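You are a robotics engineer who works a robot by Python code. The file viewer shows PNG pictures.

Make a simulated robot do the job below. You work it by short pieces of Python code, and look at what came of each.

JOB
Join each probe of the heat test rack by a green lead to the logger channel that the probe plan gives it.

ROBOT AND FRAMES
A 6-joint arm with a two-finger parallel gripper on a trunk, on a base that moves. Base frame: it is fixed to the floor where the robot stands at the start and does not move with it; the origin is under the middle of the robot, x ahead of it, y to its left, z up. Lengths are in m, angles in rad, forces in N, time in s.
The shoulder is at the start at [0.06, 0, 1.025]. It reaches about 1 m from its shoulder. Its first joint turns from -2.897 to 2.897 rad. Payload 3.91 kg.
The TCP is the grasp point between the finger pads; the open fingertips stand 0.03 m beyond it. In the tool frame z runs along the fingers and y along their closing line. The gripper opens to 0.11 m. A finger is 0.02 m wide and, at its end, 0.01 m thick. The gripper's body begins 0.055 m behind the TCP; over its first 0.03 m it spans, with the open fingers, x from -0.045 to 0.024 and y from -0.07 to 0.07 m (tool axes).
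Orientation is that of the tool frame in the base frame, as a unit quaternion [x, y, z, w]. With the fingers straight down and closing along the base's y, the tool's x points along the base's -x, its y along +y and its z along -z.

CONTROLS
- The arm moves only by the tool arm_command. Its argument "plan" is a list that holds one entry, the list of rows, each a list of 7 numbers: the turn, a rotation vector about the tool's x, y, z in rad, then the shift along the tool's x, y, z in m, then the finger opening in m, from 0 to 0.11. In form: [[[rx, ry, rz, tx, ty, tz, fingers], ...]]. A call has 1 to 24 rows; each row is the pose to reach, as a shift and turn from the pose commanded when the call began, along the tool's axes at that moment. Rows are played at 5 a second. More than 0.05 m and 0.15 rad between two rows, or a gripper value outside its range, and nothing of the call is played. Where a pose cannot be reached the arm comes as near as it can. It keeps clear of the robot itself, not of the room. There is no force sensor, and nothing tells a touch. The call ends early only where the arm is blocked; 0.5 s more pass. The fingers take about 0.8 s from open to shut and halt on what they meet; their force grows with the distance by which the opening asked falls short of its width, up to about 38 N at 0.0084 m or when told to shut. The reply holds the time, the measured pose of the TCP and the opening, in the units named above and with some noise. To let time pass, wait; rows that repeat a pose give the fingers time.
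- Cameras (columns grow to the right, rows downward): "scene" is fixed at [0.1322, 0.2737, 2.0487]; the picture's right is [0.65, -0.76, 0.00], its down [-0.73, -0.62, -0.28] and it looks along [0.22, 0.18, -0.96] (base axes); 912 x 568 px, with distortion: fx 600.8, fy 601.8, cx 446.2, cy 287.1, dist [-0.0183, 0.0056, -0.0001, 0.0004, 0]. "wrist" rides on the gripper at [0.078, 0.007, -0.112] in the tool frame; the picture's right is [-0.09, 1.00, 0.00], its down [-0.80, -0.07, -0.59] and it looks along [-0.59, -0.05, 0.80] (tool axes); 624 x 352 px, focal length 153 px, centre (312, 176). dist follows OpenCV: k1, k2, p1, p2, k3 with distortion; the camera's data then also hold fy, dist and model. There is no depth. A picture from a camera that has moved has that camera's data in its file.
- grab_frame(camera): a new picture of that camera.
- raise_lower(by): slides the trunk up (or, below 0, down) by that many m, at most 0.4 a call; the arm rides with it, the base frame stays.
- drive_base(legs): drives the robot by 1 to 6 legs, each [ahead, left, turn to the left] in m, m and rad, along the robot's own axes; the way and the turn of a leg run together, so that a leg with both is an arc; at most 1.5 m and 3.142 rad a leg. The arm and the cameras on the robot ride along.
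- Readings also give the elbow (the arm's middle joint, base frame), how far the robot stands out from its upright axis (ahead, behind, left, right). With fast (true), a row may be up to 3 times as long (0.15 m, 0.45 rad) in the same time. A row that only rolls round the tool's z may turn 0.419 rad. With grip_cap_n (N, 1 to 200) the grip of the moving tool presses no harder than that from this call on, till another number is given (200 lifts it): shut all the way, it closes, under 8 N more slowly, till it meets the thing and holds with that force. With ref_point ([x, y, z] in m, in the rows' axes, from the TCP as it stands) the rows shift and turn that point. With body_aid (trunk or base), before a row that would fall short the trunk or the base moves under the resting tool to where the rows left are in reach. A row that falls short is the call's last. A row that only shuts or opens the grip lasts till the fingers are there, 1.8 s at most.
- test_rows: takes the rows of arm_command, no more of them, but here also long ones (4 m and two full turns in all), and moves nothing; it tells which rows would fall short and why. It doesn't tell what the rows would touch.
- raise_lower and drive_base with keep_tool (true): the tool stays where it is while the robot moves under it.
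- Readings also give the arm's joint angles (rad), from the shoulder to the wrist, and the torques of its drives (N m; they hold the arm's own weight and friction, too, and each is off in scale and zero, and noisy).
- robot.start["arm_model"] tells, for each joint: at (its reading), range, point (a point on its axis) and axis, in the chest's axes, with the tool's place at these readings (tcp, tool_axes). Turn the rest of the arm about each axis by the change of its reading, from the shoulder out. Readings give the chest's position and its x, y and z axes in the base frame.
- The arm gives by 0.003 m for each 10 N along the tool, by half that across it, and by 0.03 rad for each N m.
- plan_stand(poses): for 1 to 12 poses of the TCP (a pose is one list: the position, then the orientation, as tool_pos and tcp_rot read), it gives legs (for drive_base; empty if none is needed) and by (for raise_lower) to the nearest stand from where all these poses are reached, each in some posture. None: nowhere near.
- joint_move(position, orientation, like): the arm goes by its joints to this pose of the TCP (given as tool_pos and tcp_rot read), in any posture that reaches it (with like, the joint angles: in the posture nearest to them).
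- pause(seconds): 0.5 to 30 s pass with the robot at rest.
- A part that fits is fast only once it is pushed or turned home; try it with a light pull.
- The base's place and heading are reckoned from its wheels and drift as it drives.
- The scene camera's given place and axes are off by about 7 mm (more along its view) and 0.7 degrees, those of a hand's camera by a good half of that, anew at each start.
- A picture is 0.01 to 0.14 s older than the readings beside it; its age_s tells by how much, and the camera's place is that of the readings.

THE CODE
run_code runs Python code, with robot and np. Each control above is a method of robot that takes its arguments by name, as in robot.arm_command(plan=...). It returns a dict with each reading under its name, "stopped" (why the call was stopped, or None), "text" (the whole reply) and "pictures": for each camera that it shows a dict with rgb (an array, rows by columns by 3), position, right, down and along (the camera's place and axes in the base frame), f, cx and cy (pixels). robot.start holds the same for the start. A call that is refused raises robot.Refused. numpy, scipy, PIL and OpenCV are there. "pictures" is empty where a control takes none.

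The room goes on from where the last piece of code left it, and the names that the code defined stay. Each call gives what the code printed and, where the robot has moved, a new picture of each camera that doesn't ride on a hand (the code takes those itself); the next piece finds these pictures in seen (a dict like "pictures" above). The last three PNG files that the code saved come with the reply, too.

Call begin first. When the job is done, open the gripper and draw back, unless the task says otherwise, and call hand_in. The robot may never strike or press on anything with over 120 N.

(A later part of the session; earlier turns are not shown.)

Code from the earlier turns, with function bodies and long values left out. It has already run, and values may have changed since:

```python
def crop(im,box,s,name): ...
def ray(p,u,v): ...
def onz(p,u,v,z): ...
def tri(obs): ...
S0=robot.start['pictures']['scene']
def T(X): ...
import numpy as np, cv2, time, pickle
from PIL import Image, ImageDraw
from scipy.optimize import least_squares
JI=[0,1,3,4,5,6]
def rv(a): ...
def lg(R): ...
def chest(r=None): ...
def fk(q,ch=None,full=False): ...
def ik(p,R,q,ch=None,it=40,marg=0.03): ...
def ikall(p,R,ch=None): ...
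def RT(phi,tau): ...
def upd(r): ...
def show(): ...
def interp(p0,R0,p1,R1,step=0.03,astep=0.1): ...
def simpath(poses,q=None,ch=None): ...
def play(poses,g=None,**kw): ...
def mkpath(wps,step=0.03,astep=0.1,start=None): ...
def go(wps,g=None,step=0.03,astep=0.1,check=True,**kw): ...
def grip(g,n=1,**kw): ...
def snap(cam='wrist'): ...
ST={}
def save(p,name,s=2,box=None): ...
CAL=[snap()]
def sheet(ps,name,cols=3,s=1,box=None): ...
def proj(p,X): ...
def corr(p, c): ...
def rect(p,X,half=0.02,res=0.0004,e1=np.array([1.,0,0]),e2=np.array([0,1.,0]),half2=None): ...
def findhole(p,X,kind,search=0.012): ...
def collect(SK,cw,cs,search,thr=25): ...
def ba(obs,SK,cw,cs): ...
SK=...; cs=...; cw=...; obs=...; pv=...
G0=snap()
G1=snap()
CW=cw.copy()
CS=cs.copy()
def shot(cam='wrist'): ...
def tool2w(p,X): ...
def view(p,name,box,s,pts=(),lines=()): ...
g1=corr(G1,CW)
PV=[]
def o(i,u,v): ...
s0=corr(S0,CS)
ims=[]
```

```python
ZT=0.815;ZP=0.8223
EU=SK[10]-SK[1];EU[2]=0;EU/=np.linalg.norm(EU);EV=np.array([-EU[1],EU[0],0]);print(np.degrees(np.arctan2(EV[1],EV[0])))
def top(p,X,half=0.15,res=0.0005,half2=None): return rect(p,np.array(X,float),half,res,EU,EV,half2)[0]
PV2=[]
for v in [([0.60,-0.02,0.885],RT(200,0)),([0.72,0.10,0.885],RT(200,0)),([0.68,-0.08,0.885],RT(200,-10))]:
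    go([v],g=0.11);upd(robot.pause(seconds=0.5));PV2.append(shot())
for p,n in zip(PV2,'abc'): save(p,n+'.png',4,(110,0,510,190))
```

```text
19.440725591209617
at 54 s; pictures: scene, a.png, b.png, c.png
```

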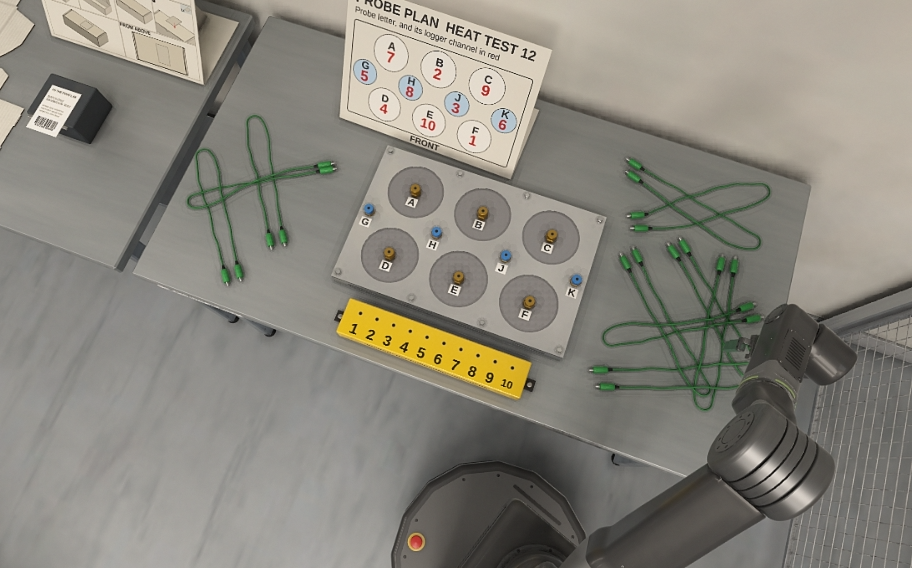

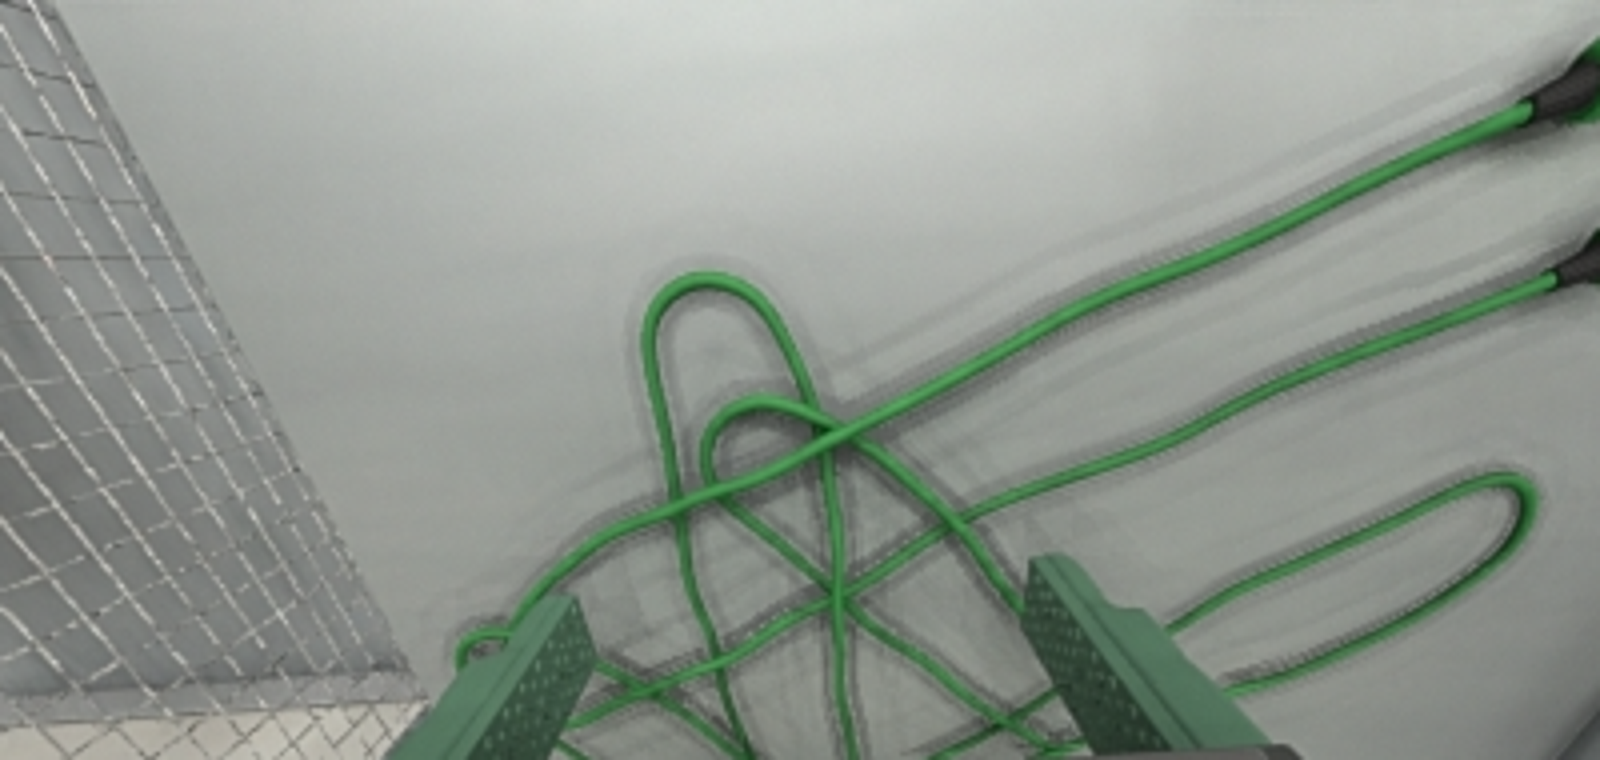

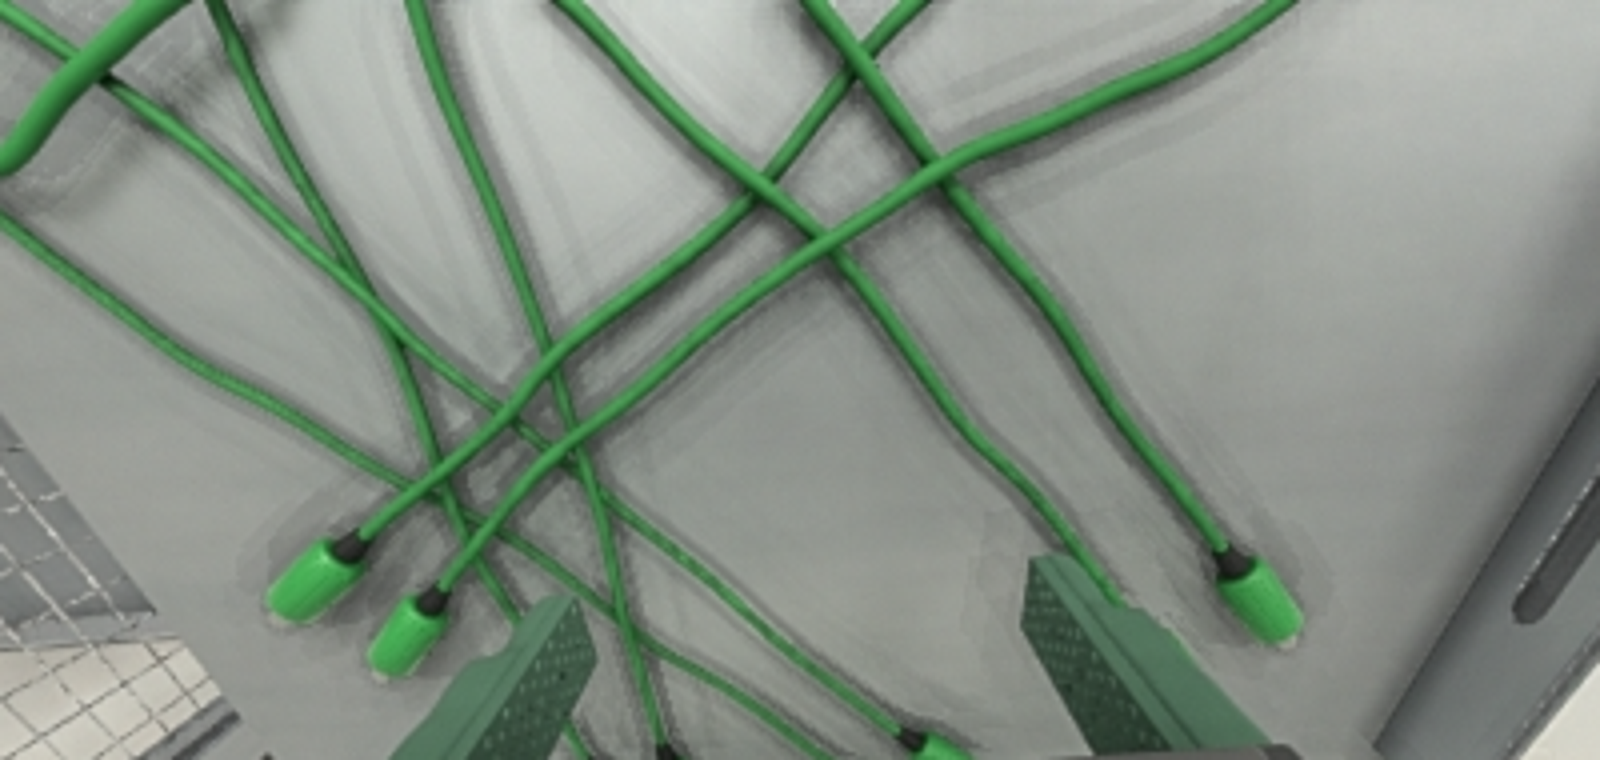

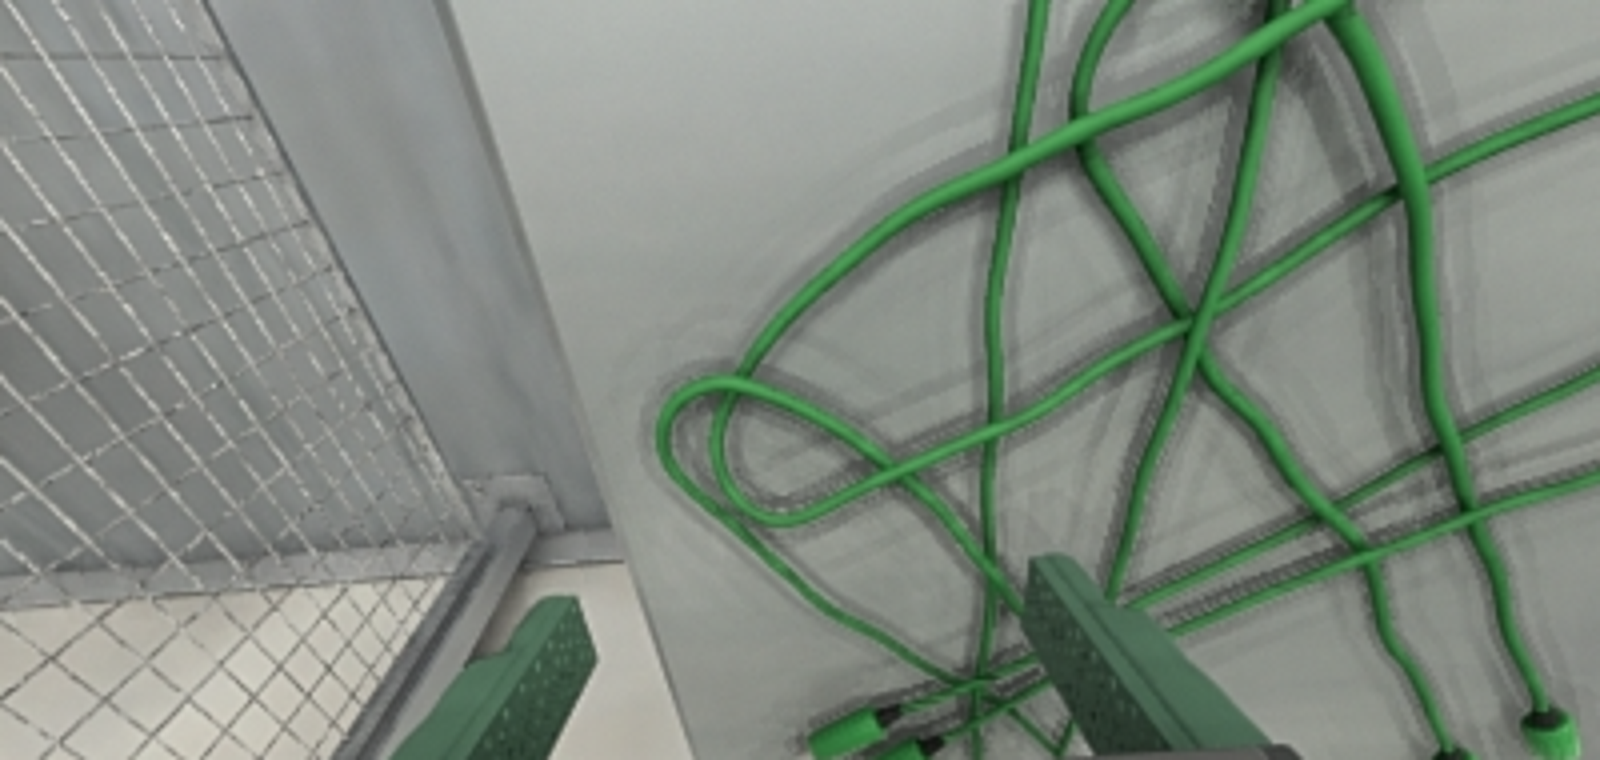

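```python
go([([0.50,-0.08,1.05],RT(200,0))])
def green(im):
    f=im.astype(np.float32);return (f[...,1]-0.5*(f[...,0]+f[...,2]))/(f[...,1]+20)
def plugs_in(p,X,half,half2,z=None,res=0.001):
    X=np.array(X,float);X[2]=z or ZP
    im,uv=rect(p,X,half,res,EU,EV,half2);m=(green(im)>0.3).astype(np.uint8)
    k=int(0.0095/res)|1;m=cv2.morphologyEx(m,cv2.MORPH_OPEN,cv2.getStructuringElement(cv2.MORPH_ELLIPSE,(k,k)))
    n,lab,stt,cen=cv2.connectedComponentsWithStats(m);out=[];g=im.astype(np.float32)
    for i in range(1,n):
        a=stt[i,4]*res*res
        if a<0.00027: continue
        ys,xs=np.nonzero(lab==i);w,V=np.linalg.eigh(np.cov(xs,ys));d=V[:,1];c=cen[i]
        val=lambda s:cv2.getRectSubPix(g,(3,3),tuple(map(float,c+d*s/res)))[...,0].mean()
        if val(0.02)<val(-0.02): d=-d
        D=d[0]*EU-d[1]*EV
        out.append((X+(c[0]-im.shape[1]//2)*res*EU-(c[1]-im.shape[0]//2)*res*EV,np.degrees(np.arctan2(D[1],D[0])),a*1e6))
    return out
TC=SK['E']+0.13*EV
PL=plugs_in(s0,TC,0.7,0.38)
TH=35
def pickpose(c,phi,th=None,s0=0.0,clear=0.001):
    th=th or TH;R=RT(phi,90-th);d=np.array([np.cos(np.radians(phi)),np.sin(np.radians(phi)),0])
    c1=c+s0*d+np.array([0,0,-0.00725+clear])
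    return c1-R@np.array([-0.01,0,0.03]),R
for c,phi,a in PL:
    print(c,round(phi),round(a))
    for dz in (0.1,0,-0.12):
        ch=(chest()[0]+[0,0,dz],chest()[1])
        for q in ikall(*pickpose(c,phi),ch):
            pts=fk(q,ch,True)[2]
            print('    ',dz,q[JI].round(2),'elb z',pts[2,2].round(2),'w',(pts[4]+0.065*fk(q,ch,True)[3][4])[2].round(3))
```

```text
[0.9024 0.3514 0.8223] 93 420
[0.875  0.3359 0.8223] 88 421
[0.8037 0.2771 0.8223] 135 378
[0.7832 0.2539 0.8223] 128 366
[0.8075 0.1564 0.8223] 63 410
     0.1 [-0.02  1.41  0.72  1.2   0.89  1.3 ] elb z 1.24 w 1.01
     0.1 [ 0.03  1.45  0.99 -1.7  -0.84 -2.25] elb z 1.23 w 0.918
     0 [-0.03  1.23  0.8   1.13  0.92  1.42] elb z 1.22 w 1.012
     0 [ 0.04  1.27  1.08 -1.8  -0.87 -2.12] elb z 1.2 w 0.914
     -0.12 [-0.04  1.05  0.81  1.02  0.99  1.61] elb z 1.16 w 1.012
     -0.12 [ 0.05  1.08  1.07 -1.94 -0.93 -1.9 ] elb z 1.15 w 0.909
[0.8364 0.0496 0.8223] 24 404
     0.1 [-0.04  1.36  1.2  -0.76 -0.46 -2.66] elb z 1.26 w 0.934
     0.1 [0.05 1.32 0.95 1.66 0.38 1.2 ] elb z 1.28 w 1.009
     0 [0.02 1.13 1.02 1.37 0.36 1.52] elb z 1.25 w 1.012
     0 [-0.02  1.17  1.29 -0.94 -0.4  -2.47] elb z 1.24 w 0.926
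     -0.12 [-0.02  0.94  1.05  0.96  0.39  1.98] elb z 1.2 w 1.008
     -0.12 [ 0.02  0.97  1.32 -1.39 -0.36 -2.03] elb z 1.19 w 0.911
[0.8226 0.0748 0.8223] 21 414
     0.1 [-0.11  1.34  1.24 -0.53 -0.43 -2.8 ] elb z 1.27 w 0.941
     0.1 [0.02 1.3  1.02 1.87 0.33 1.02] elb z 1.29 w 1.004
     0 [-0.1   1.15  1.33 -0.69 -0.35 -2.64] elb z 1.25 w 0.934
     0 [-0.02  1.11  1.08  1.5   0.28  1.44] elb z 1.26 w 1.012
     -0.12 [-0.08  0.91  1.12  0.94  0.3   2.06] elb z 1.21 w 1.006
     -0.12 [-0.06  0.94  1.38 -1.15 -0.28 -2.19] elb z 1.2 w 0.916
[0.782  0.1686 0.8223] 68 425
     0.1 [-0.03  1.39  0.77  1.2   0.93  1.24] elb z 1.25 w 1.009
     0.1 [ 0.02  1.43  1.05 -1.73 -0.89 -2.31] elb z 1.23 w 0.92
     0 [-0.04  1.21  0.85  1.13  0.97  1.35] elb z 1.22 w 1.011
     0 [ 0.03  1.25  1.13 -1.82 -0.91 -2.18] elb z 1.21 w 0.915
     -0.12 [-0.04  1.02  0.86  1.04  1.04  1.54] elb z 1.17 w 1.012
     -0.12 [ 0.04  1.06  1.12 -1.95 -0.98 -1.96] elb z 1.16 w 0.91
[0.7234 0.2238 0.8223] 61 381
     0.1 [-0.12  1.29  1.06  1.46  0.73  1.05] elb z 1.29 w 1.005
     0.1 [-0.14  1.33  1.35 -1.29 -0.75 -2.6 ] elb z 1.28 w 0.931
     0 [-0.13  1.09  1.13  1.33  0.74  1.23] elb z 1.27 w 1.009
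     0 [-0.12  1.13  1.43 -1.44 -0.73 -2.42] elb z 1.25 w 0.924
     -0.12 [-0.15  0.88  1.14  1.15  0.79  1.5 ] elb z 1.22 w 1.012
     -0.12 [-0.09  0.92  1.44 -1.68 -0.75 -2.12] elb z 1.2 w 0.914
[0.6952 0.2354 0.8223] 62 393
     0.1 [-0.13  1.26  1.14  1.52  0.73  0.96] elb z 1.3 w 1.003
     0.1 [-0.17  1.3   1.44 -1.21 -0.76 -2.68] elb z 1.29 w 0.935
     0 [-0.15  1.06  1.21  1.39  0.73  1.16] elb z 1.28 w 1.008
     0 [-0.15  1.1   1.52 -1.36 -0.73 -2.51] elb z 1.26 w 0.927
     -0.12 [-0.17  0.84  1.23  1.19  0.77  1.45] elb z 1.23 w 1.012
     -0.12 [-0.12  0.88  1.53 -1.62 -0.73 -2.19] elb z 1.22 w 0.916
[0.452  0.8868 0.8223] -71 806
[ 0.776  -0.0179  0.8223] -31 364
     0.1 [-0.07  1.31  1.38 -2.23  0.63 -0.43] elb z 1.28 w 0.937
     0.1 [-0.15  1.27  1.11  1.45 -0.55  2.16] elb z 1.3 w 1.003
     0 [-0.08  1.11  1.47 -2.08  0.57 -0.6 ] elb z 1.26 w 0.929
     0 [-0.13  1.07  1.18  1.65 -0.53  1.9 ] elb z 1.27 w 1.009
     -0.12 [-0.12  0.9   1.49 -1.74  0.53 -0.96] elb z 1.21 w 0.915
     -0.12 [-0.09  0.86  1.2   1.96 -0.55  1.51] elb z 1.22 w 1.012
[ 0.7631 -0.0422  0.8223] -40 378
     0.1 [-0.09  1.32  1.38 -2.02  0.7  -0.49] elb z 1.28 w 0.934
     0.1 [-0.14  1.28  1.09  1.58 -0.65  2.12] elb z 1.3 w 1.004
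     0 [-0.11  1.12  1.47 -1.87  0.66 -0.67] elb z 1.26 w 0.926
     0 [-0.12  1.08  1.17  1.74 -0.65  1.91] elb z 1.27 w 1.009
     -0.12 [-0.14  0.9   1.48 -1.58  0.65 -1.  ] elb z 1.21 w 0.914
     -0.12 [-0.09  0.87  1.18  1.97 -0.69  1.6 ] elb z 1.22 w 1.012
[0.2724 0.846  0.8223] -123 365
[0.2487 0.8629 0.8223] -122 344
[0.4737 0.1429 0.8223] 129 350
     0.1 [-0.09  1.26  1.25  0.76  1.38  0.52] elb z 1.31 w 0.986
     0.1 [ 0.1   1.28  1.45 -2.49 -1.27 -2.85] elb z 1.29 w 0.944
     0 [-0.09  1.05  1.33  0.75  1.48  0.61] elb z 1.28 w 0.99
     0 [ 0.1   1.07  1.53 -2.51 -1.38 -2.76] elb z 1.27 w 0.939
     -0.12 [-0.09  0.82  1.33  0.74  1.65  0.77] elb z 1.23 w 0.996
     -0.12 [ 0.1   0.85  1.53 -2.53 -1.56 -2.63] elb z 1.23 w 0.933
[0.454  0.1128 0.8223] 127 351
     0.1 [-0.02  1.24  1.33  0.75  1.35  0.47] elb z 1.31 w 0.983
     0.1 [ 0.17  1.26  1.53 -2.51 -1.22 -2.9 ] elb z 1.3 w 0.946
     0 [-0.02  1.02  1.41  0.74  1.45  0.57] elb z 1.29 w 0.988
     0 [ 0.18  1.05  1.61 -2.53 -1.34 -2.81] elb z 1.28 w 0.942
     -0.12 [-0.02  0.78  1.41  0.73  1.62  0.72] elb z 1.24 w 0.994
     -0.12 [ 0.18  0.81  1.61 -2.55 -1.54 -2.67] elb z 1.24 w 0.935
[0.1544 0.8647 0.8223] -121 357
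[0.1292 0.8795 0.8223] -118 346
at 57 s; pictures: scene
```

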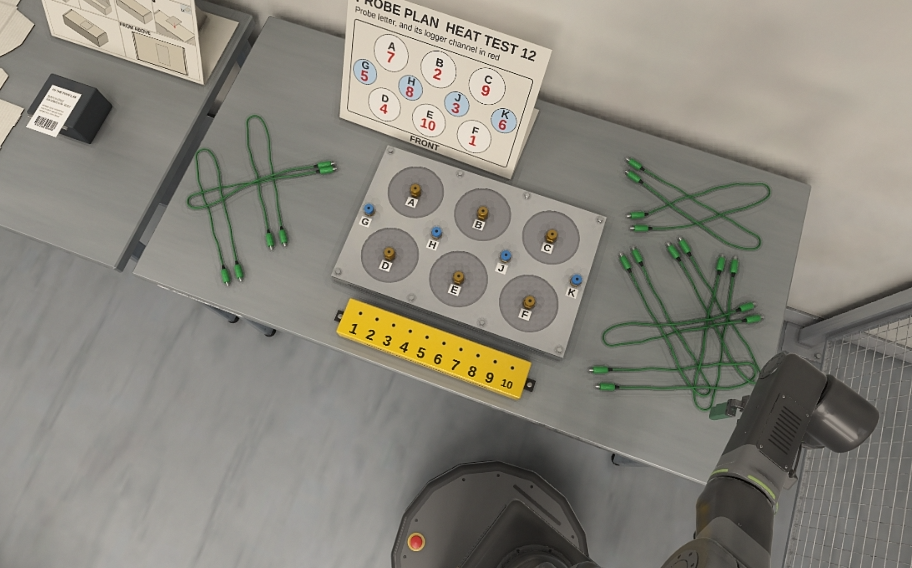

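```python
lib3=r'''
RB=0.00725;HB=0.015
def dirv(phi,el=0):
    f,e=np.radians(phi),np.radians(el);return np.array([np.cos(f)*np.cos(e),np.sin(f)*np.cos(e),np.sin(e)])
def cylpts(c,d,r,s0,s1,n=32):
    a=np.cross(d,[0.1,0.2,0.97]) if abs(d[2])<0.8 else np.cross(d,[1.,0,0]);a/=np.linalg.norm(a);b=np.cross(d,a);t=np.arange(n)*2*np.pi/n
    ring=r*(np.cos(t)[:,None]*a+np.sin(t)[:,None]*b)
    return np.vstack([c+s0*d+ring,c+s1*d+ring])
_N=np.stack([np.cos(np.arange(72)*np.pi/36),np.sin(np.arange(72)*np.pi/36)],1)
def sdist(p,c,d,xy,r=RB,hb=HB):
    P=proj(p,cylpts(c,d,r,-hb,hb));e=P[32:].mean(0)-P[:32].mean(0);e/=np.linalg.norm(e)+1e-9
    N=_N@np.array([[e[0],e[1]],[-e[1],e[0]]]);return (xy@N.T-(P@N.T).max(0)).max(1)
def fitplug(ps,c,phi,el=0,free=False,size=False,ex=None):
    x=np.array([*(np.array(c)*1000),phi,el,RB*1000,HB*1000],float);idx=[0,1,3]+([2,4] if free else [])+([5,6] if size else [])
    for band,sg in ((6,2.0),(3.5,1.0),(2.5,0.6)):
        D=[]
        for p in ps:
            u,v=proj(p,x[:3]/1000);H,W=p['rgb'].shape[:2]
            xx,yy=np.meshgrid(np.arange(max(0,int(u)-50),min(W,int(u)+50)),np.arange(max(0,int(v)-50),min(H,int(v)+50)));xy=np.stack([xx.ravel(),yy.ravel()],1)
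            sd=sdist(p,x[:3]/1000,dirv(x[3],x[4]),xy);G=green(p['rgb'])[xy[:,1],xy[:,0]];m=np.abs(sd)<band
            if ex is not None: m&=sdist(p,ex[0],dirv(ex[1]),xy)>1.5
            hi=np.percentile(G[sd<-1.5],70);D.append((p,xy[m],np.clip(G[m]/hi,0,1)))
        def f(y):
            z=x.copy();z[idx]=y
            return np.concatenate([1/(1+np.exp(sdist(p,z[:3]/1000,dirv(z[3],z[4]),xy,z[5]/1000,z[6]/1000)/sg))-g for p,xy,g in D])
        s=least_squares(f,x[idx],loss='soft_l1',f_scale=0.2,diff_step=None,max_nfev=30);x[idx]=s.x
    if size: print('size',x[5:])
    return x[:3]/1000,x[3],x[4],float(np.sqrt(np.mean(s.fun**2)))
def outline(p,c,d):
    L=[]
    for r,a,b in ((RB,-HB,HB),(0.003,HB,HB+0.01)):
        P=cylpts(c,d,r,a,b);h=cv2.convexHull(proj(p,P).astype(np.float32),returnPoints=False)[:,0];L.append(P[np.r_[h,h[0]]])
    return L
def zoom(p,X,name=None,w=40,h=None,s=8,**kw):
    u,v=np.round(proj(p,X)).astype(int);h=h or w
    return view(p,name,(u-w,v-h,u+w,v+h),s,**kw)
def cat(Is,name):
    o=Image.new('RGB',(sum(I.width for I in Is),max(I.height for I in Is)));x=0
    for I in Is: o.paste(I,(x,0));x+=I.width
    o.save(name)
def settle(p,R,tol=0.0004,n=4,g=None,verbose=False,rot=True):
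    for i in range(n):
        e=p-ST['p'];w=lg(R@ST['R'].T)
        if verbose: print(' err',e*1000,w*1000)
        if np.linalg.norm(e)<tol and (np.linalg.norm(w)<0.006 or not rot): break
        play([(ST['pc']+e,(rv(w) if rot and np.linalg.norm(w)>0.004 else np.eye(3))@ST['Rc'])]*2,g)
    return p-ST['p']
def moveby(d,step=0.01,g=None,**kw): return go([(ST['pc']+np.array(d,float),None)],g=g,step=step,**kw)
def arc(p1,phi1,tau1,n=None,start=None):
    # path in (position, phi, tau); phi is not wrapped
    p0,phi0,tau0=start;n=n or int(max(np.linalg.norm(p1-p0)/0.025,np.hypot(phi1-phi0,tau1-tau0)/5,1))+1
    return [(p0+(p1-p0)*k/n,RT(phi0+(phi1-phi0)*k/n,tau0+(tau1-tau0)*k/n)) for k in range(1,n+1)]
def phitau(R,near=200):
    y=R[:,1];phi=np.degrees(np.arctan2(y[0],-y[1]));phi+=360*np.round((near-phi)/360)
    return phi,np.degrees(np.arctan2(R[2,0],-R[2,2]))
def route(wps,phi0=None,start=None):
    if start is None:
        f,t=phitau(ST['Rc'],ST.get('phi',200) if phi0 is None else phi0);start=(ST['pc'],f,t)
    poses=[]
    for p,f,t in wps:
        p=start[0] if p is None else np.array(p,float);f=start[1] if f is None else f;t=start[2] if t is None else t
        poses+=arc(p,f,t,start=start);start=(p,f,t)
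    return poses,start[1]
def chk(poses,q=None,ch=None):
    qs,e,j=simpath(poses,q,ch);low=9
    for q in qs:
        _,_,pts,ax=fk(q,ch,True);low=min(low,pts[4,2],(pts[4]+0.065*ax[4])[2],pts[3,2])
    print(f'n={len(poses)} e={e:.4f} jump={j:.2f} lowwrist={low:.3f} qend',qs[-1][JI].round(2),'min|q6|',np.abs(qs[:,5]).min().round(2),'q5',qs[:,4].min().round(2),qs[:,4].max().round(2),'q7',qs[:,6].min().round(2),qs[:,6].max().round(2))
    return e<1e-3 and j<0.6
def fly(wps,g=None,dry=False,**kw):
    poses,f=route(wps);ok=chk(poses)
    if dry: return ok
    if not ok: raise RuntimeError('infeasible')
    play(poses,g,**kw);ST['phi']=f
'''
open('lib3.py','w').write(lib3);exec(lib3)
ST['phi']=200
c=np.array([0.776,-0.0179,ZP]);phi=-31
pk,Rk=pickpose(c,phi);hov=pk-0.06*dirv(phi)+[0,0,0.035]
fly([([0.62,0.03,1.0],329,0),(hov+[0,0,0.05],329,55),(hov,329,55)],dry=True)
fly([([0.62,0.03,1.0],80,0),(hov+[0,0,0.05],-31,55),(hov,-31,55)],dry=True)
```

```text
n=41 e=0.0000 jump=0.26 lowwrist=0.966 qend [-0.16  0.99  1.64 -2.04  0.63 -0.57] min|q6| 0.49 q5 -2.04 0.0 q7 -2.43 -0.46
n=52 e=0.8236 jump=0.97 lowwrist=0.966 qend [-0.16  0.99  1.64 -2.04  0.63  2.97] min|q6| 0.05 q5 -2.29 0.28 q7 -0.28 2.97
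at 57 s; pictures: none, as the robot has not moved
```

```python
fly([([0.62,0.03,1.0],329,0),(hov+[0,0,0.05],329,55),(hov,329,55)],g=0.07)
print(settle(hov,Rk,verbose=True));show()
p=shot()
f1=fitplug([p],c,phi,size=True);f2=fitplug([p],[0.7631,-0.0422,ZP],-40,size=True);print(f1,f2)
print(fitplug([p,s0,PV2[1]],c,phi,free=True),fitplug([p,s0,PV2[1]],[0.7631,-0.0422,ZP],-40,free=True))
zoom(p,f1[0],'a.png',60,45,8,lines=outline(p,f1[0],dirv(f1[1]))+outline(p,f2[0],dirv(f2[1])))
```

```text
n=41 e=0.0000 jump=0.26 lowwrist=0.966 qend [-0.16  0.99  1.64 -2.04  0.63 -0.57] min|q6| 0.49 q5 -2.04 0.0 q7 -2.43 -0.46
 err [ 0.322   0.605  -0.7512] [-1.6989 -3.3674  4.2464]
 err [-0.978  -0.395   0.2488] [ 5.064   0.2808 -6.7529]
 err [ 1.422  -0.895   1.1488] [-0.5441  7.4323  3.0693]
 err [-0.378   0.305   1.0488] [-5.6013 -7.8869 -4.0084]
[-0.0008  0.0002 -0.0024]
t 68.6 p [0.7092 0.0225 0.8788] w 0.0699 q [-0.161  0.981  0.     1.644 -2.019  0.635 -0.578] tq [-0.37, -31.08, -0.07, -4.71, -0.07, 0.6, -0.08]
size [ 7.1101 12.6137]
size [ 7.0177 12.9594]
(array([ 0.7782, -0.0171,  0.8223]), np.float64(-30.640596607230044), np.float64(0.0), 0.08565160406467676) (array([ 0.7649, -0.0425,  0.8223]), np.float64(-40.42422299800548), np.float64(0.0), 0.07959474548151221)
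(array([ 0.7746, -0.0161,  0.8278]), np.float64(-31.715824685526805), np.float64(-21.513188049733145), 0.15403844006705755) (array([ 0.7627, -0.0415,  0.8259]), np.float64(-41.52533830420473), np.float64(-18.238536597330814), 0.15431798952069675)
at 69 s; pictures: scene, a.png
```

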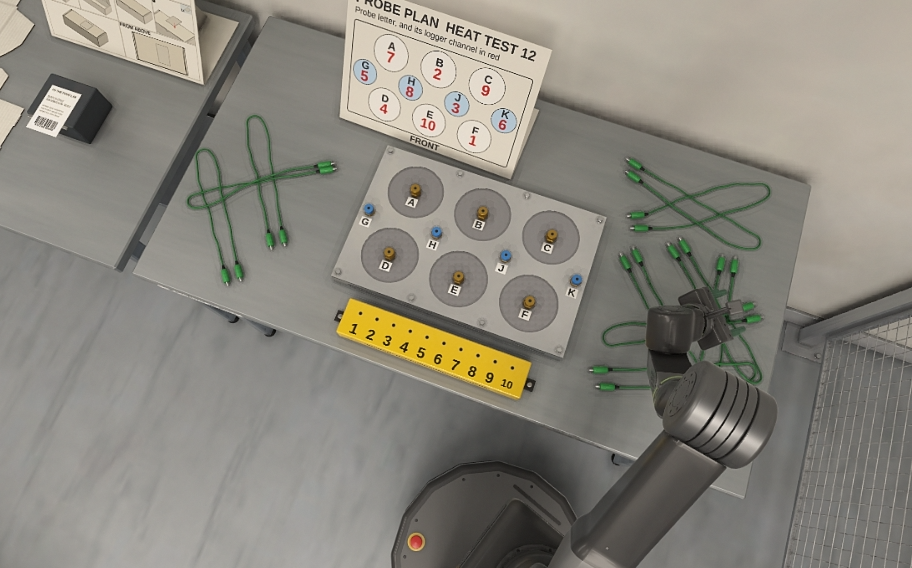

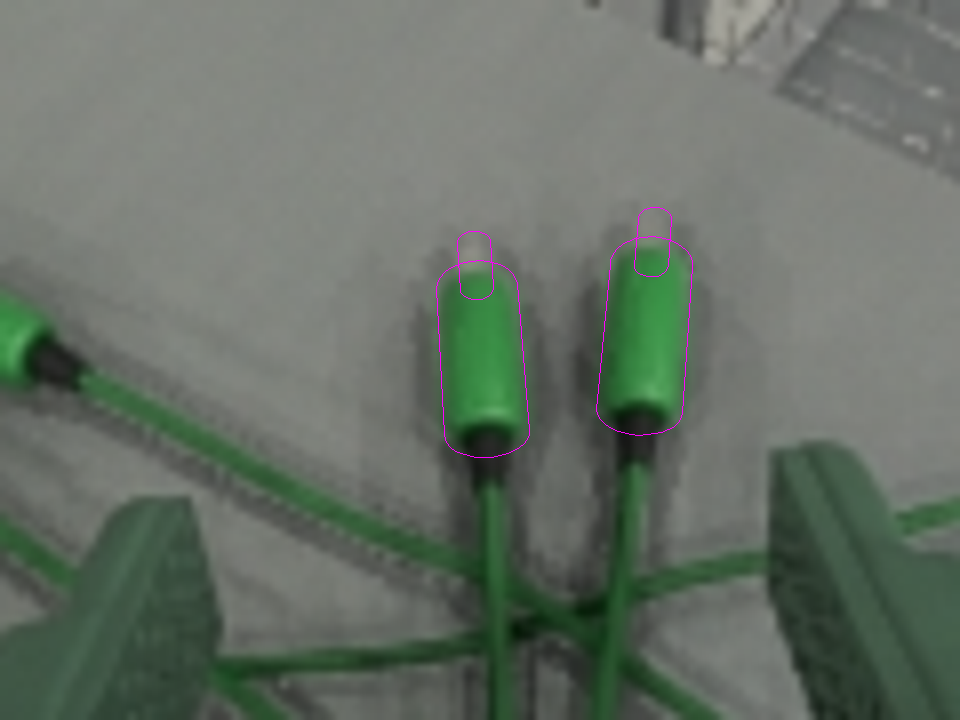

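```python
lib3=lib3.replace("            hi=np.percentile","            dd=dirv(x[3],x[4]);m&=(sdist(p,x[:3]/1000-0.02*dd,dd,xy,0.004,0.005)>1.2)&((sdist(p,x[:3]/1000+0.02*dd,dd,xy,0.003,0.005)>1.2)|((p['position']-x[:3]/1000)@dd<0))\n            hi=np.percentile")
open('lib3.py','w').write(lib3);exec(lib3)
print(fitplug([p],c,phi,size=True),fitplug([p],[0.7631,-0.0422,ZP],-40,size=True))
print(fitplug([p,s0,PV2[1]],c,phi,free=True,size=True),fitplug([p,s0,PV2[1]],[0.7631,-0.0422,ZP],-40,free=True,size=True))
print(fitplug([PV[0],PV[1]],[0.454,0.1128,ZP],127,free=True,size=True))
def rep(t): print(t,ST['r']['time_s'],(ST['p']-hov)*1000,lg(ST['R']@Rk.T)*1000,np.array(ST['r']['chest position'])*1000,ST['q'][JI])
for i in range(2): upd(robot.pause(seconds=0.5));rep('pause')
for i in range(4): play([(hov,Rk)]*2);rep('same')
for d in (1,2,3,4,3,2,1,0):
    play([(hov+[0,0,d*0.001],Rk)]*2);rep(f'z+{d}')
for i in range(2): upd(robot.pause(seconds=0.5));rep('pause')
```

```text
size [ 7.0754 13.0864]
size [ 6.9822 13.4142]
(array([ 0.7779, -0.0169,  0.8223]), np.float64(-30.635289680912514), np.float64(0.0), 0.06321128726991689) (array([ 0.7646, -0.0422,  0.8223]), np.float64(-40.40404288716685), np.float64(0.0), 0.057076215289311547)
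size [ 6.7294 15.7081]
size [ 6.7396 15.2716]
(array([ 0.7721, -0.0145,  0.8302]), np.float64(-31.629919614744466), np.float64(-17.318567629922406), 0.1142172114687426) (array([ 0.7607, -0.0398,  0.8277]), np.float64(-41.15250636767328), np.float64(-12.420955999423484), 0.1021608819866893)
size [ 6.9736 13.9993]
(array([0.4528, 0.1139, 0.8226]), np.float64(127.26308995914589), np.float64(4.804844803265143), 0.0558571602920456)
pause 69.1 [ 0.578  -0.305   2.2512] [-3.8054  0.2531 -4.297 ] [  -0.1    0.2 1024.6] [-0.161  0.981  1.644 -2.019  0.635 -0.578]
pause 69.6 [ 0.678  -0.305   2.2512] [-3.8054  0.2531 -4.297 ] [  -0.1    0.2 1024.6] [-0.161  0.981  1.644 -2.019  0.635 -0.578]
same 70.1 [-0.222  -0.405   0.1512] [-3.1554  2.8727  0.2396] [  -0.1    0.2 1024.6] [-0.157  0.983  1.648 -2.039  0.632 -0.567]
same 70.6 [-0.222  -0.405   0.0512] [-3.1554  2.8727  0.2396] [  -0.1    0.2 1024.6] [-0.157  0.983  1.648 -2.039  0.632 -0.567]
same 71.1 [-0.222  -0.405   0.1512] [-3.1554  2.8727  0.2396] [  -0.1    0.2 1024.6] [-0.157  0.983  1.648 -2.039  0.632 -0.567]
same 71.6 [-0.222  -0.405   0.1512] [-3.1554  2.8727  0.2396] [  -0.1    0.2 1024.6] [-0.157  0.983  1.648 -2.039  0.632 -0.567]
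z+1 72.1 [-0.622   1.195   1.2512] [-3.1554  2.8727  0.2396] [  -0.2    0.3 1024.7] [-0.157  0.979  1.649 -2.037  0.632 -0.569]
z+2 72.6 [ 0.278  -0.105   1.8512] [-3.1554  2.8727  0.2396] [  -0.1    0.3 1024.6] [-0.159  0.977  1.646 -2.03   0.63  -0.574]
z+3 73.3 [-1.322  -1.105   3.3512] [-2.0877  3.5338  3.3122] [  -0.1    0.2 1024.6] [-0.157  0.976  1.649 -2.032  0.63  -0.574]
z+4 73.8 [-0.222  -0.305   3.8512] [-3.1554  2.8727  0.2396] [  -0.1    0.2 1024.7] [-0.157  0.974  1.649 -2.03   0.63  -0.576]
z+3 74.3 [-0.022   0.695   2.9512] [-2.0877  3.5338  3.3122] [  -0.1    0.2 1024.6] [-0.155  0.976  1.649 -2.033  0.63  -0.574]
z+2 74.8 [-1.722  -1.005   3.7512] [-3.1554  2.8727  0.2396] [  -0.1    0.3 1024.6] [-0.157  0.977  1.649 -2.037  0.632 -0.571]
z+1 75.3 [-0.522  -0.605   0.7512] [-3.1554  2.8727  0.2396] [  -0.1    0.2 1024.6] [-0.155  0.979  1.649 -2.039  0.632 -0.569]
z+0 75.8 [ 0.678  -0.305   1.8512] [-3.1554  2.8727  0.2396] [  -0.1    0.2 1024.6] [-0.155  0.981  1.646 -2.037  0.63  -0.569]
pause 76.3 [ 0.578  -0.305   1.7512] [-3.1554  2.8727  0.2396] [  -0.1    0.2 1024.6] [-0.155  0.981  1.646 -2.037  0.63  -0.569]
pause 76.8 [ 0.578  -0.305   1.7512] [-3.1554  2.8727  0.2396] [  -0.1    0.2 1024.6] [-0.155  0.981  1.646 -2.037  0.63  -0.569]
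at 77 s; pictures: scene
```

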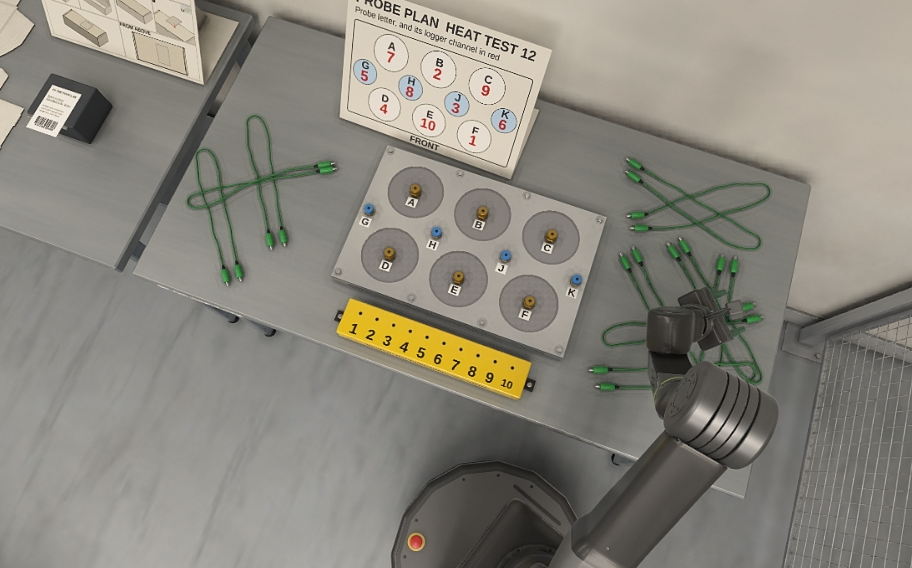

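```python
lib3=lib3.replace("RB=0.00725;HB=0.015","RB=0.007;HB=0.014");open('lib3.py','w').write(lib3);exec(lib3)
side=dirv(phi+90);V=[shot()]
for sg in (1,-1):
    go([(hov+sg*0.08*side+0.02*dirv(phi),Rk)],g=0.11);V.append(shot())
c=np.array([0.777,-0.0165,0.825])
f1=fitplug(V,c,phi,free=True);f2=fitplug(V,[0.7631,-0.0422,0.825],-40,free=True);print(f1,f2)
print(fitplug(V,c,phi,free=True,size=True))
cat([zoom(p,f1[0],None,40,40,7,lines=outline(p,f1[0],dirv(*f1[1:3]))+outline(p,f2[0],dirv(*f2[1:3]))) for p in V],'a.png')
```

```text
(array([ 0.7733, -0.0157,  0.8281]), np.float64(-29.702284302584737), np.float64(-2.9221411555611434), 0.18736382684118405) (array([ 0.7614, -0.0403,  0.8271]), np.float64(-41.22389258863055), np.float64(-2.4650467636336386), 0.11938657982054171)
size [ 6.3895 16.3697]
(array([ 0.7715, -0.0146,  0.8288]), np.float64(-29.825096308862623), np.float64(-3.358790450362432), 0.18350345511336788)
at 81 s; pictures: scene, a.png
```

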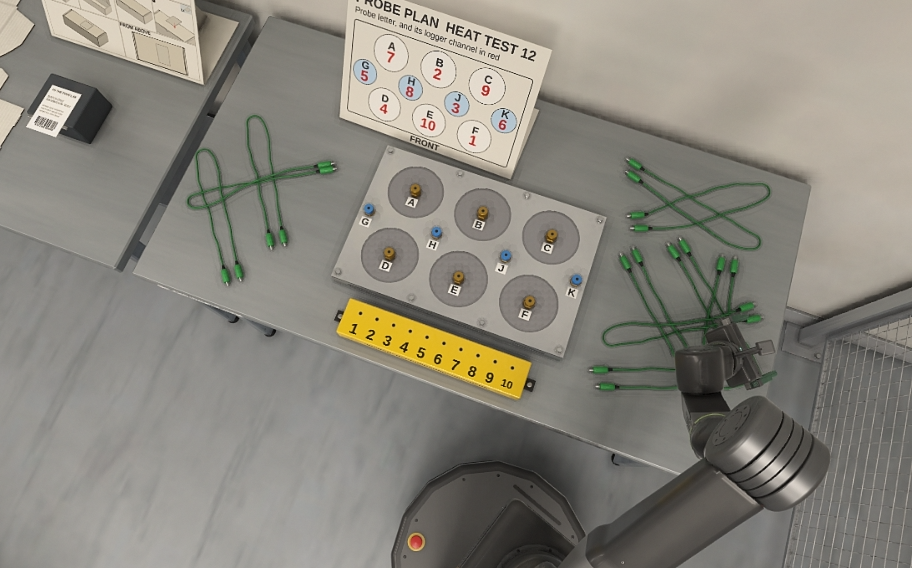

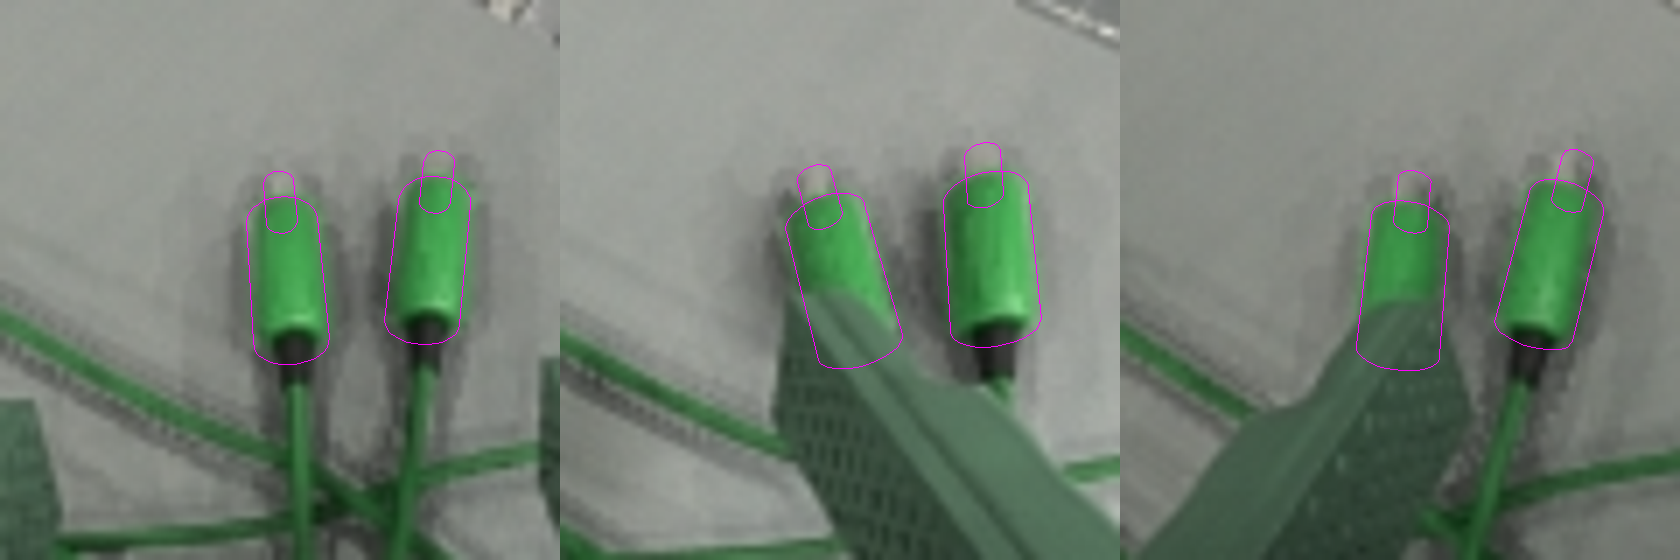

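```python
V2=[]
fly([(hov+[0,0,0.06],329,55),([0.76,-0.02,0.93],270,0),(c+0.03*dirv(55)+[0,0,0.06],235,-25)],g=0.11);V2.append(shot())
fly([(c+0.0*dirv(55)+[0,0,0.06],235,25)],g=0.11);V2.append(shot())
f1=fitplug(V2,c,phi,free=True);f2=fitplug(V2,[0.7631,-0.0422,0.825],-40,free=True);print(f1,f2)
print(fitplug(V2,c,phi,free=True,size=True),fitplug(V2,f2[0],-40,free=True,size=True))
cat([zoom(p,f1[0],None,60,40,7,lines=outline(p,f1[0],dirv(*f1[1:3]))+outline(p,f2[0],dirv(*f2[1:3]))) for p in V2],'a.png')
cat([zoom(p,f1[0],None,60,40,7) for p in V2],'b.png')
```

```text
n=31 e=0.0000 jump=0.21 lowwrist=0.982 qend [ 0.01  1.13  0.76  0.42  1.04 -1.14] min|q6| 0.58 q5 -2.24 0.42 q7 -1.6 -0.47
n=11 e=0.0000 jump=0.08 lowwrist=1.051 qend [-0.15  1.38  0.33 -0.31  1.73 -0.81] min|q6| 1.07 q5 -0.31 0.33 q7 -1.08 -0.81
(array([ 0.7741, -0.0159,  0.8252]), np.float64(-29.165329631833995), np.float64(-5.196477415949654), 0.08377194339541948) (array([ 0.7614, -0.0409,  0.8245]), np.float64(-39.28503530774528), np.float64(-1.5195073805817392), 0.0872537064666459)
size [ 6.8286 14.3184]
size [ 6.9077 14.3267]
(array([ 0.7739, -0.0159,  0.8252]), np.float64(-29.571377913788407), np.float64(-4.185174080303656), 0.07170569537187342) (array([ 0.7614, -0.0408,  0.8244]), np.float64(-39.76968362750931), np.float64(-0.23550971792656136), 0.07698079844498838)
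at 91 s; pictures: scene, a.png, b.png
```

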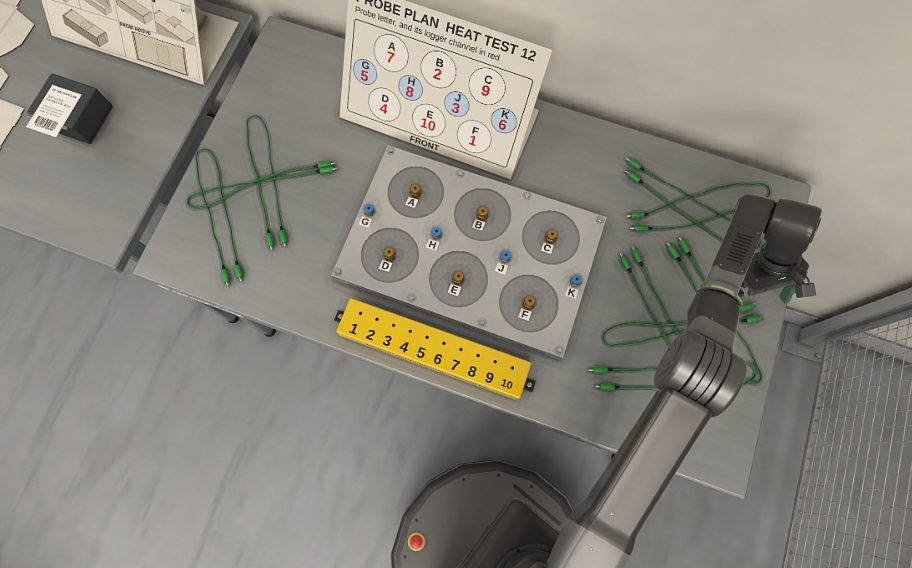

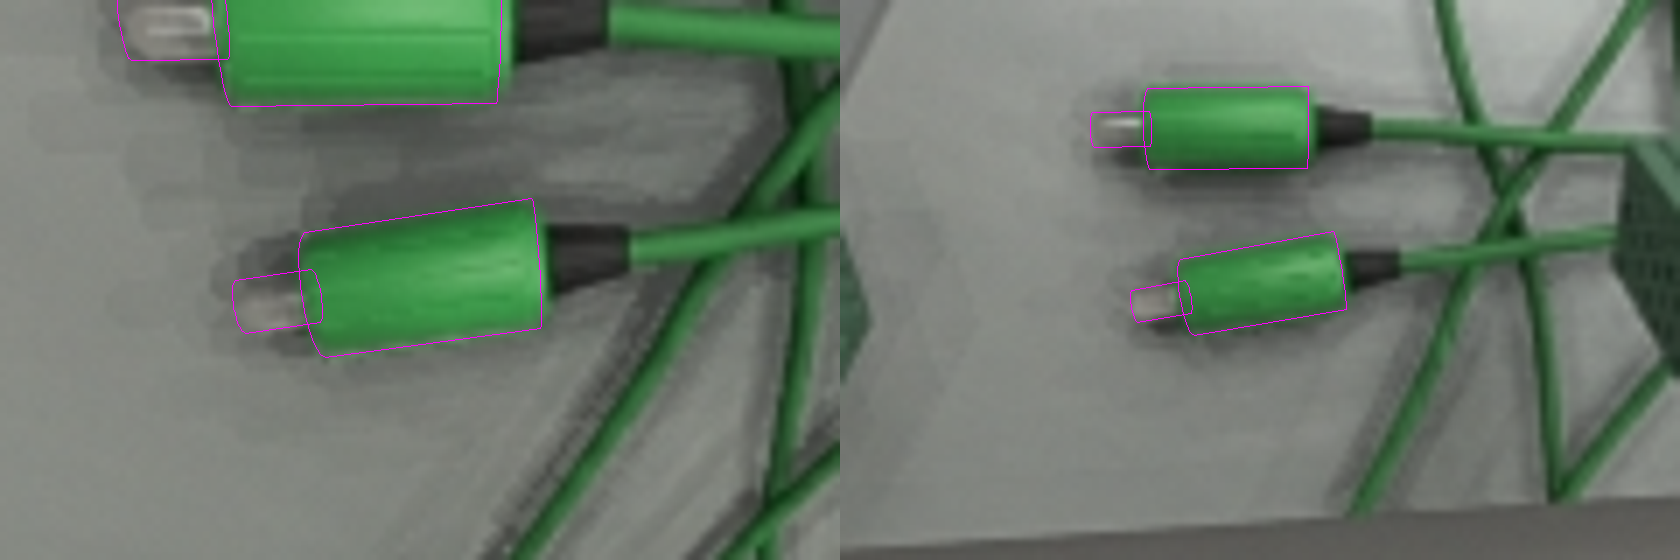

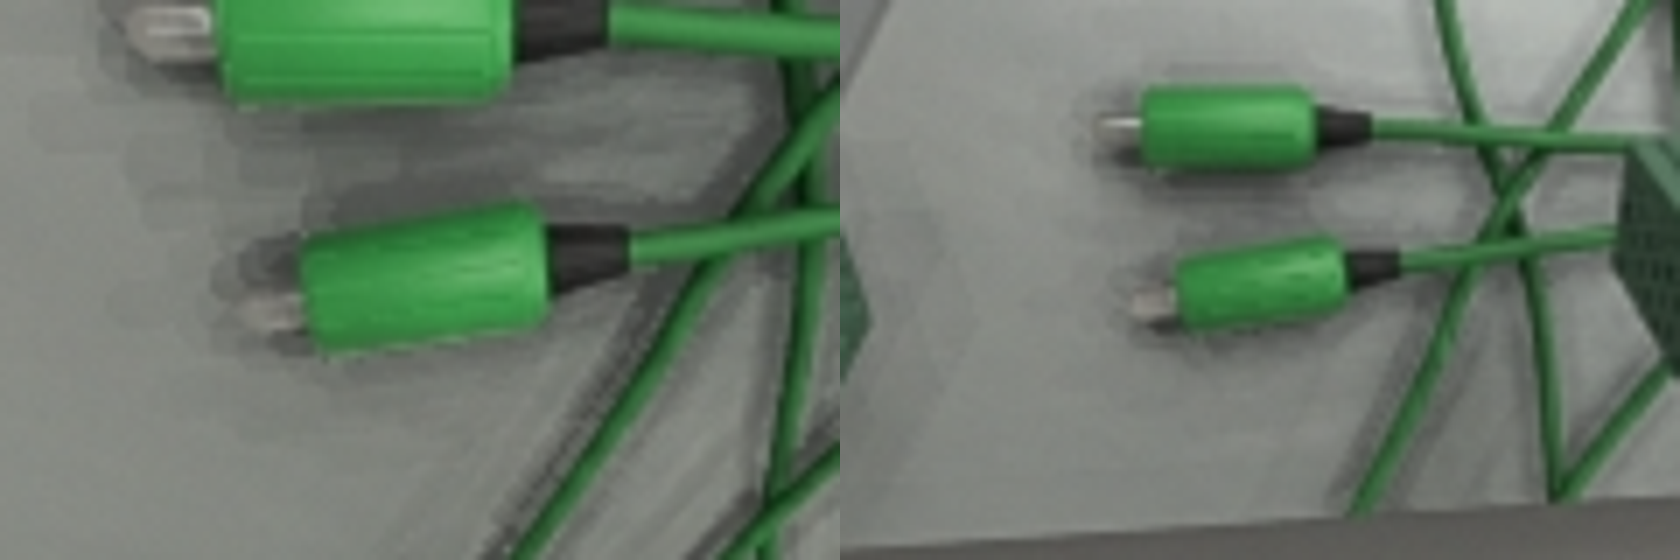

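```python
lib3=lib3.replace("RB=0.007;HB=0.014","RB=0.007;HB=0.0145");open('lib3.py','w').write(lib3);exec(lib3)
c=np.array([0.7738,-0.0158,0.8252]);phi=-29.7
def pickpose(c,phi,th=None,s0=0.0,drop=0.007):
    th=th or TH;R=RT(phi,90-th);c1=c+s0*dirv(phi)+np.array([0,0,-drop])
    return c1-R@np.array([-0.01,0.0008,0.03]),R
pk,Rk=pickpose(c,phi)
fly([([0.76,-0.02,0.93],270,10),(pk+[0,0,0.07],330.3,55),(pk+[0,0,0.025],330.3,55)],g=0.02)
p=shot();print(fitplug([p],c,phi,-4));show()
zoom(p,c,'a.png',45,35,10,lines=outline(p,c,dirv(phi,-4))+[tool2w(p,[[.01,s*.0104+.0008,.03],[-.01,s*.0104+.0008,.03]])-[0,0,0.025] for s in (1,-1)])
```

```text
n=26 e=0.0000 jump=0.23 lowwrist=0.954 qend [-0.08  1.05  1.5  -2.05  0.55 -0.64] min|q6| 0.53 q5 -2.05 -0.18 q7 -1.53 -0.64
(array([ 0.7733, -0.0146,  0.8252]), np.float64(-30.609415304113732), np.float64(-4.0), 0.10465135171086783)
t 96.9 p [ 0.7563 -0.0063  0.8682] w 0.0202 q [-0.082  1.049  0.     1.506 -2.072  0.553 -0.63 ] tq [-0.67, -33.21, -0.08, -6.08, -0.17, 0.57, -0.02]
at 97 s; pictures: scene, a.png
```

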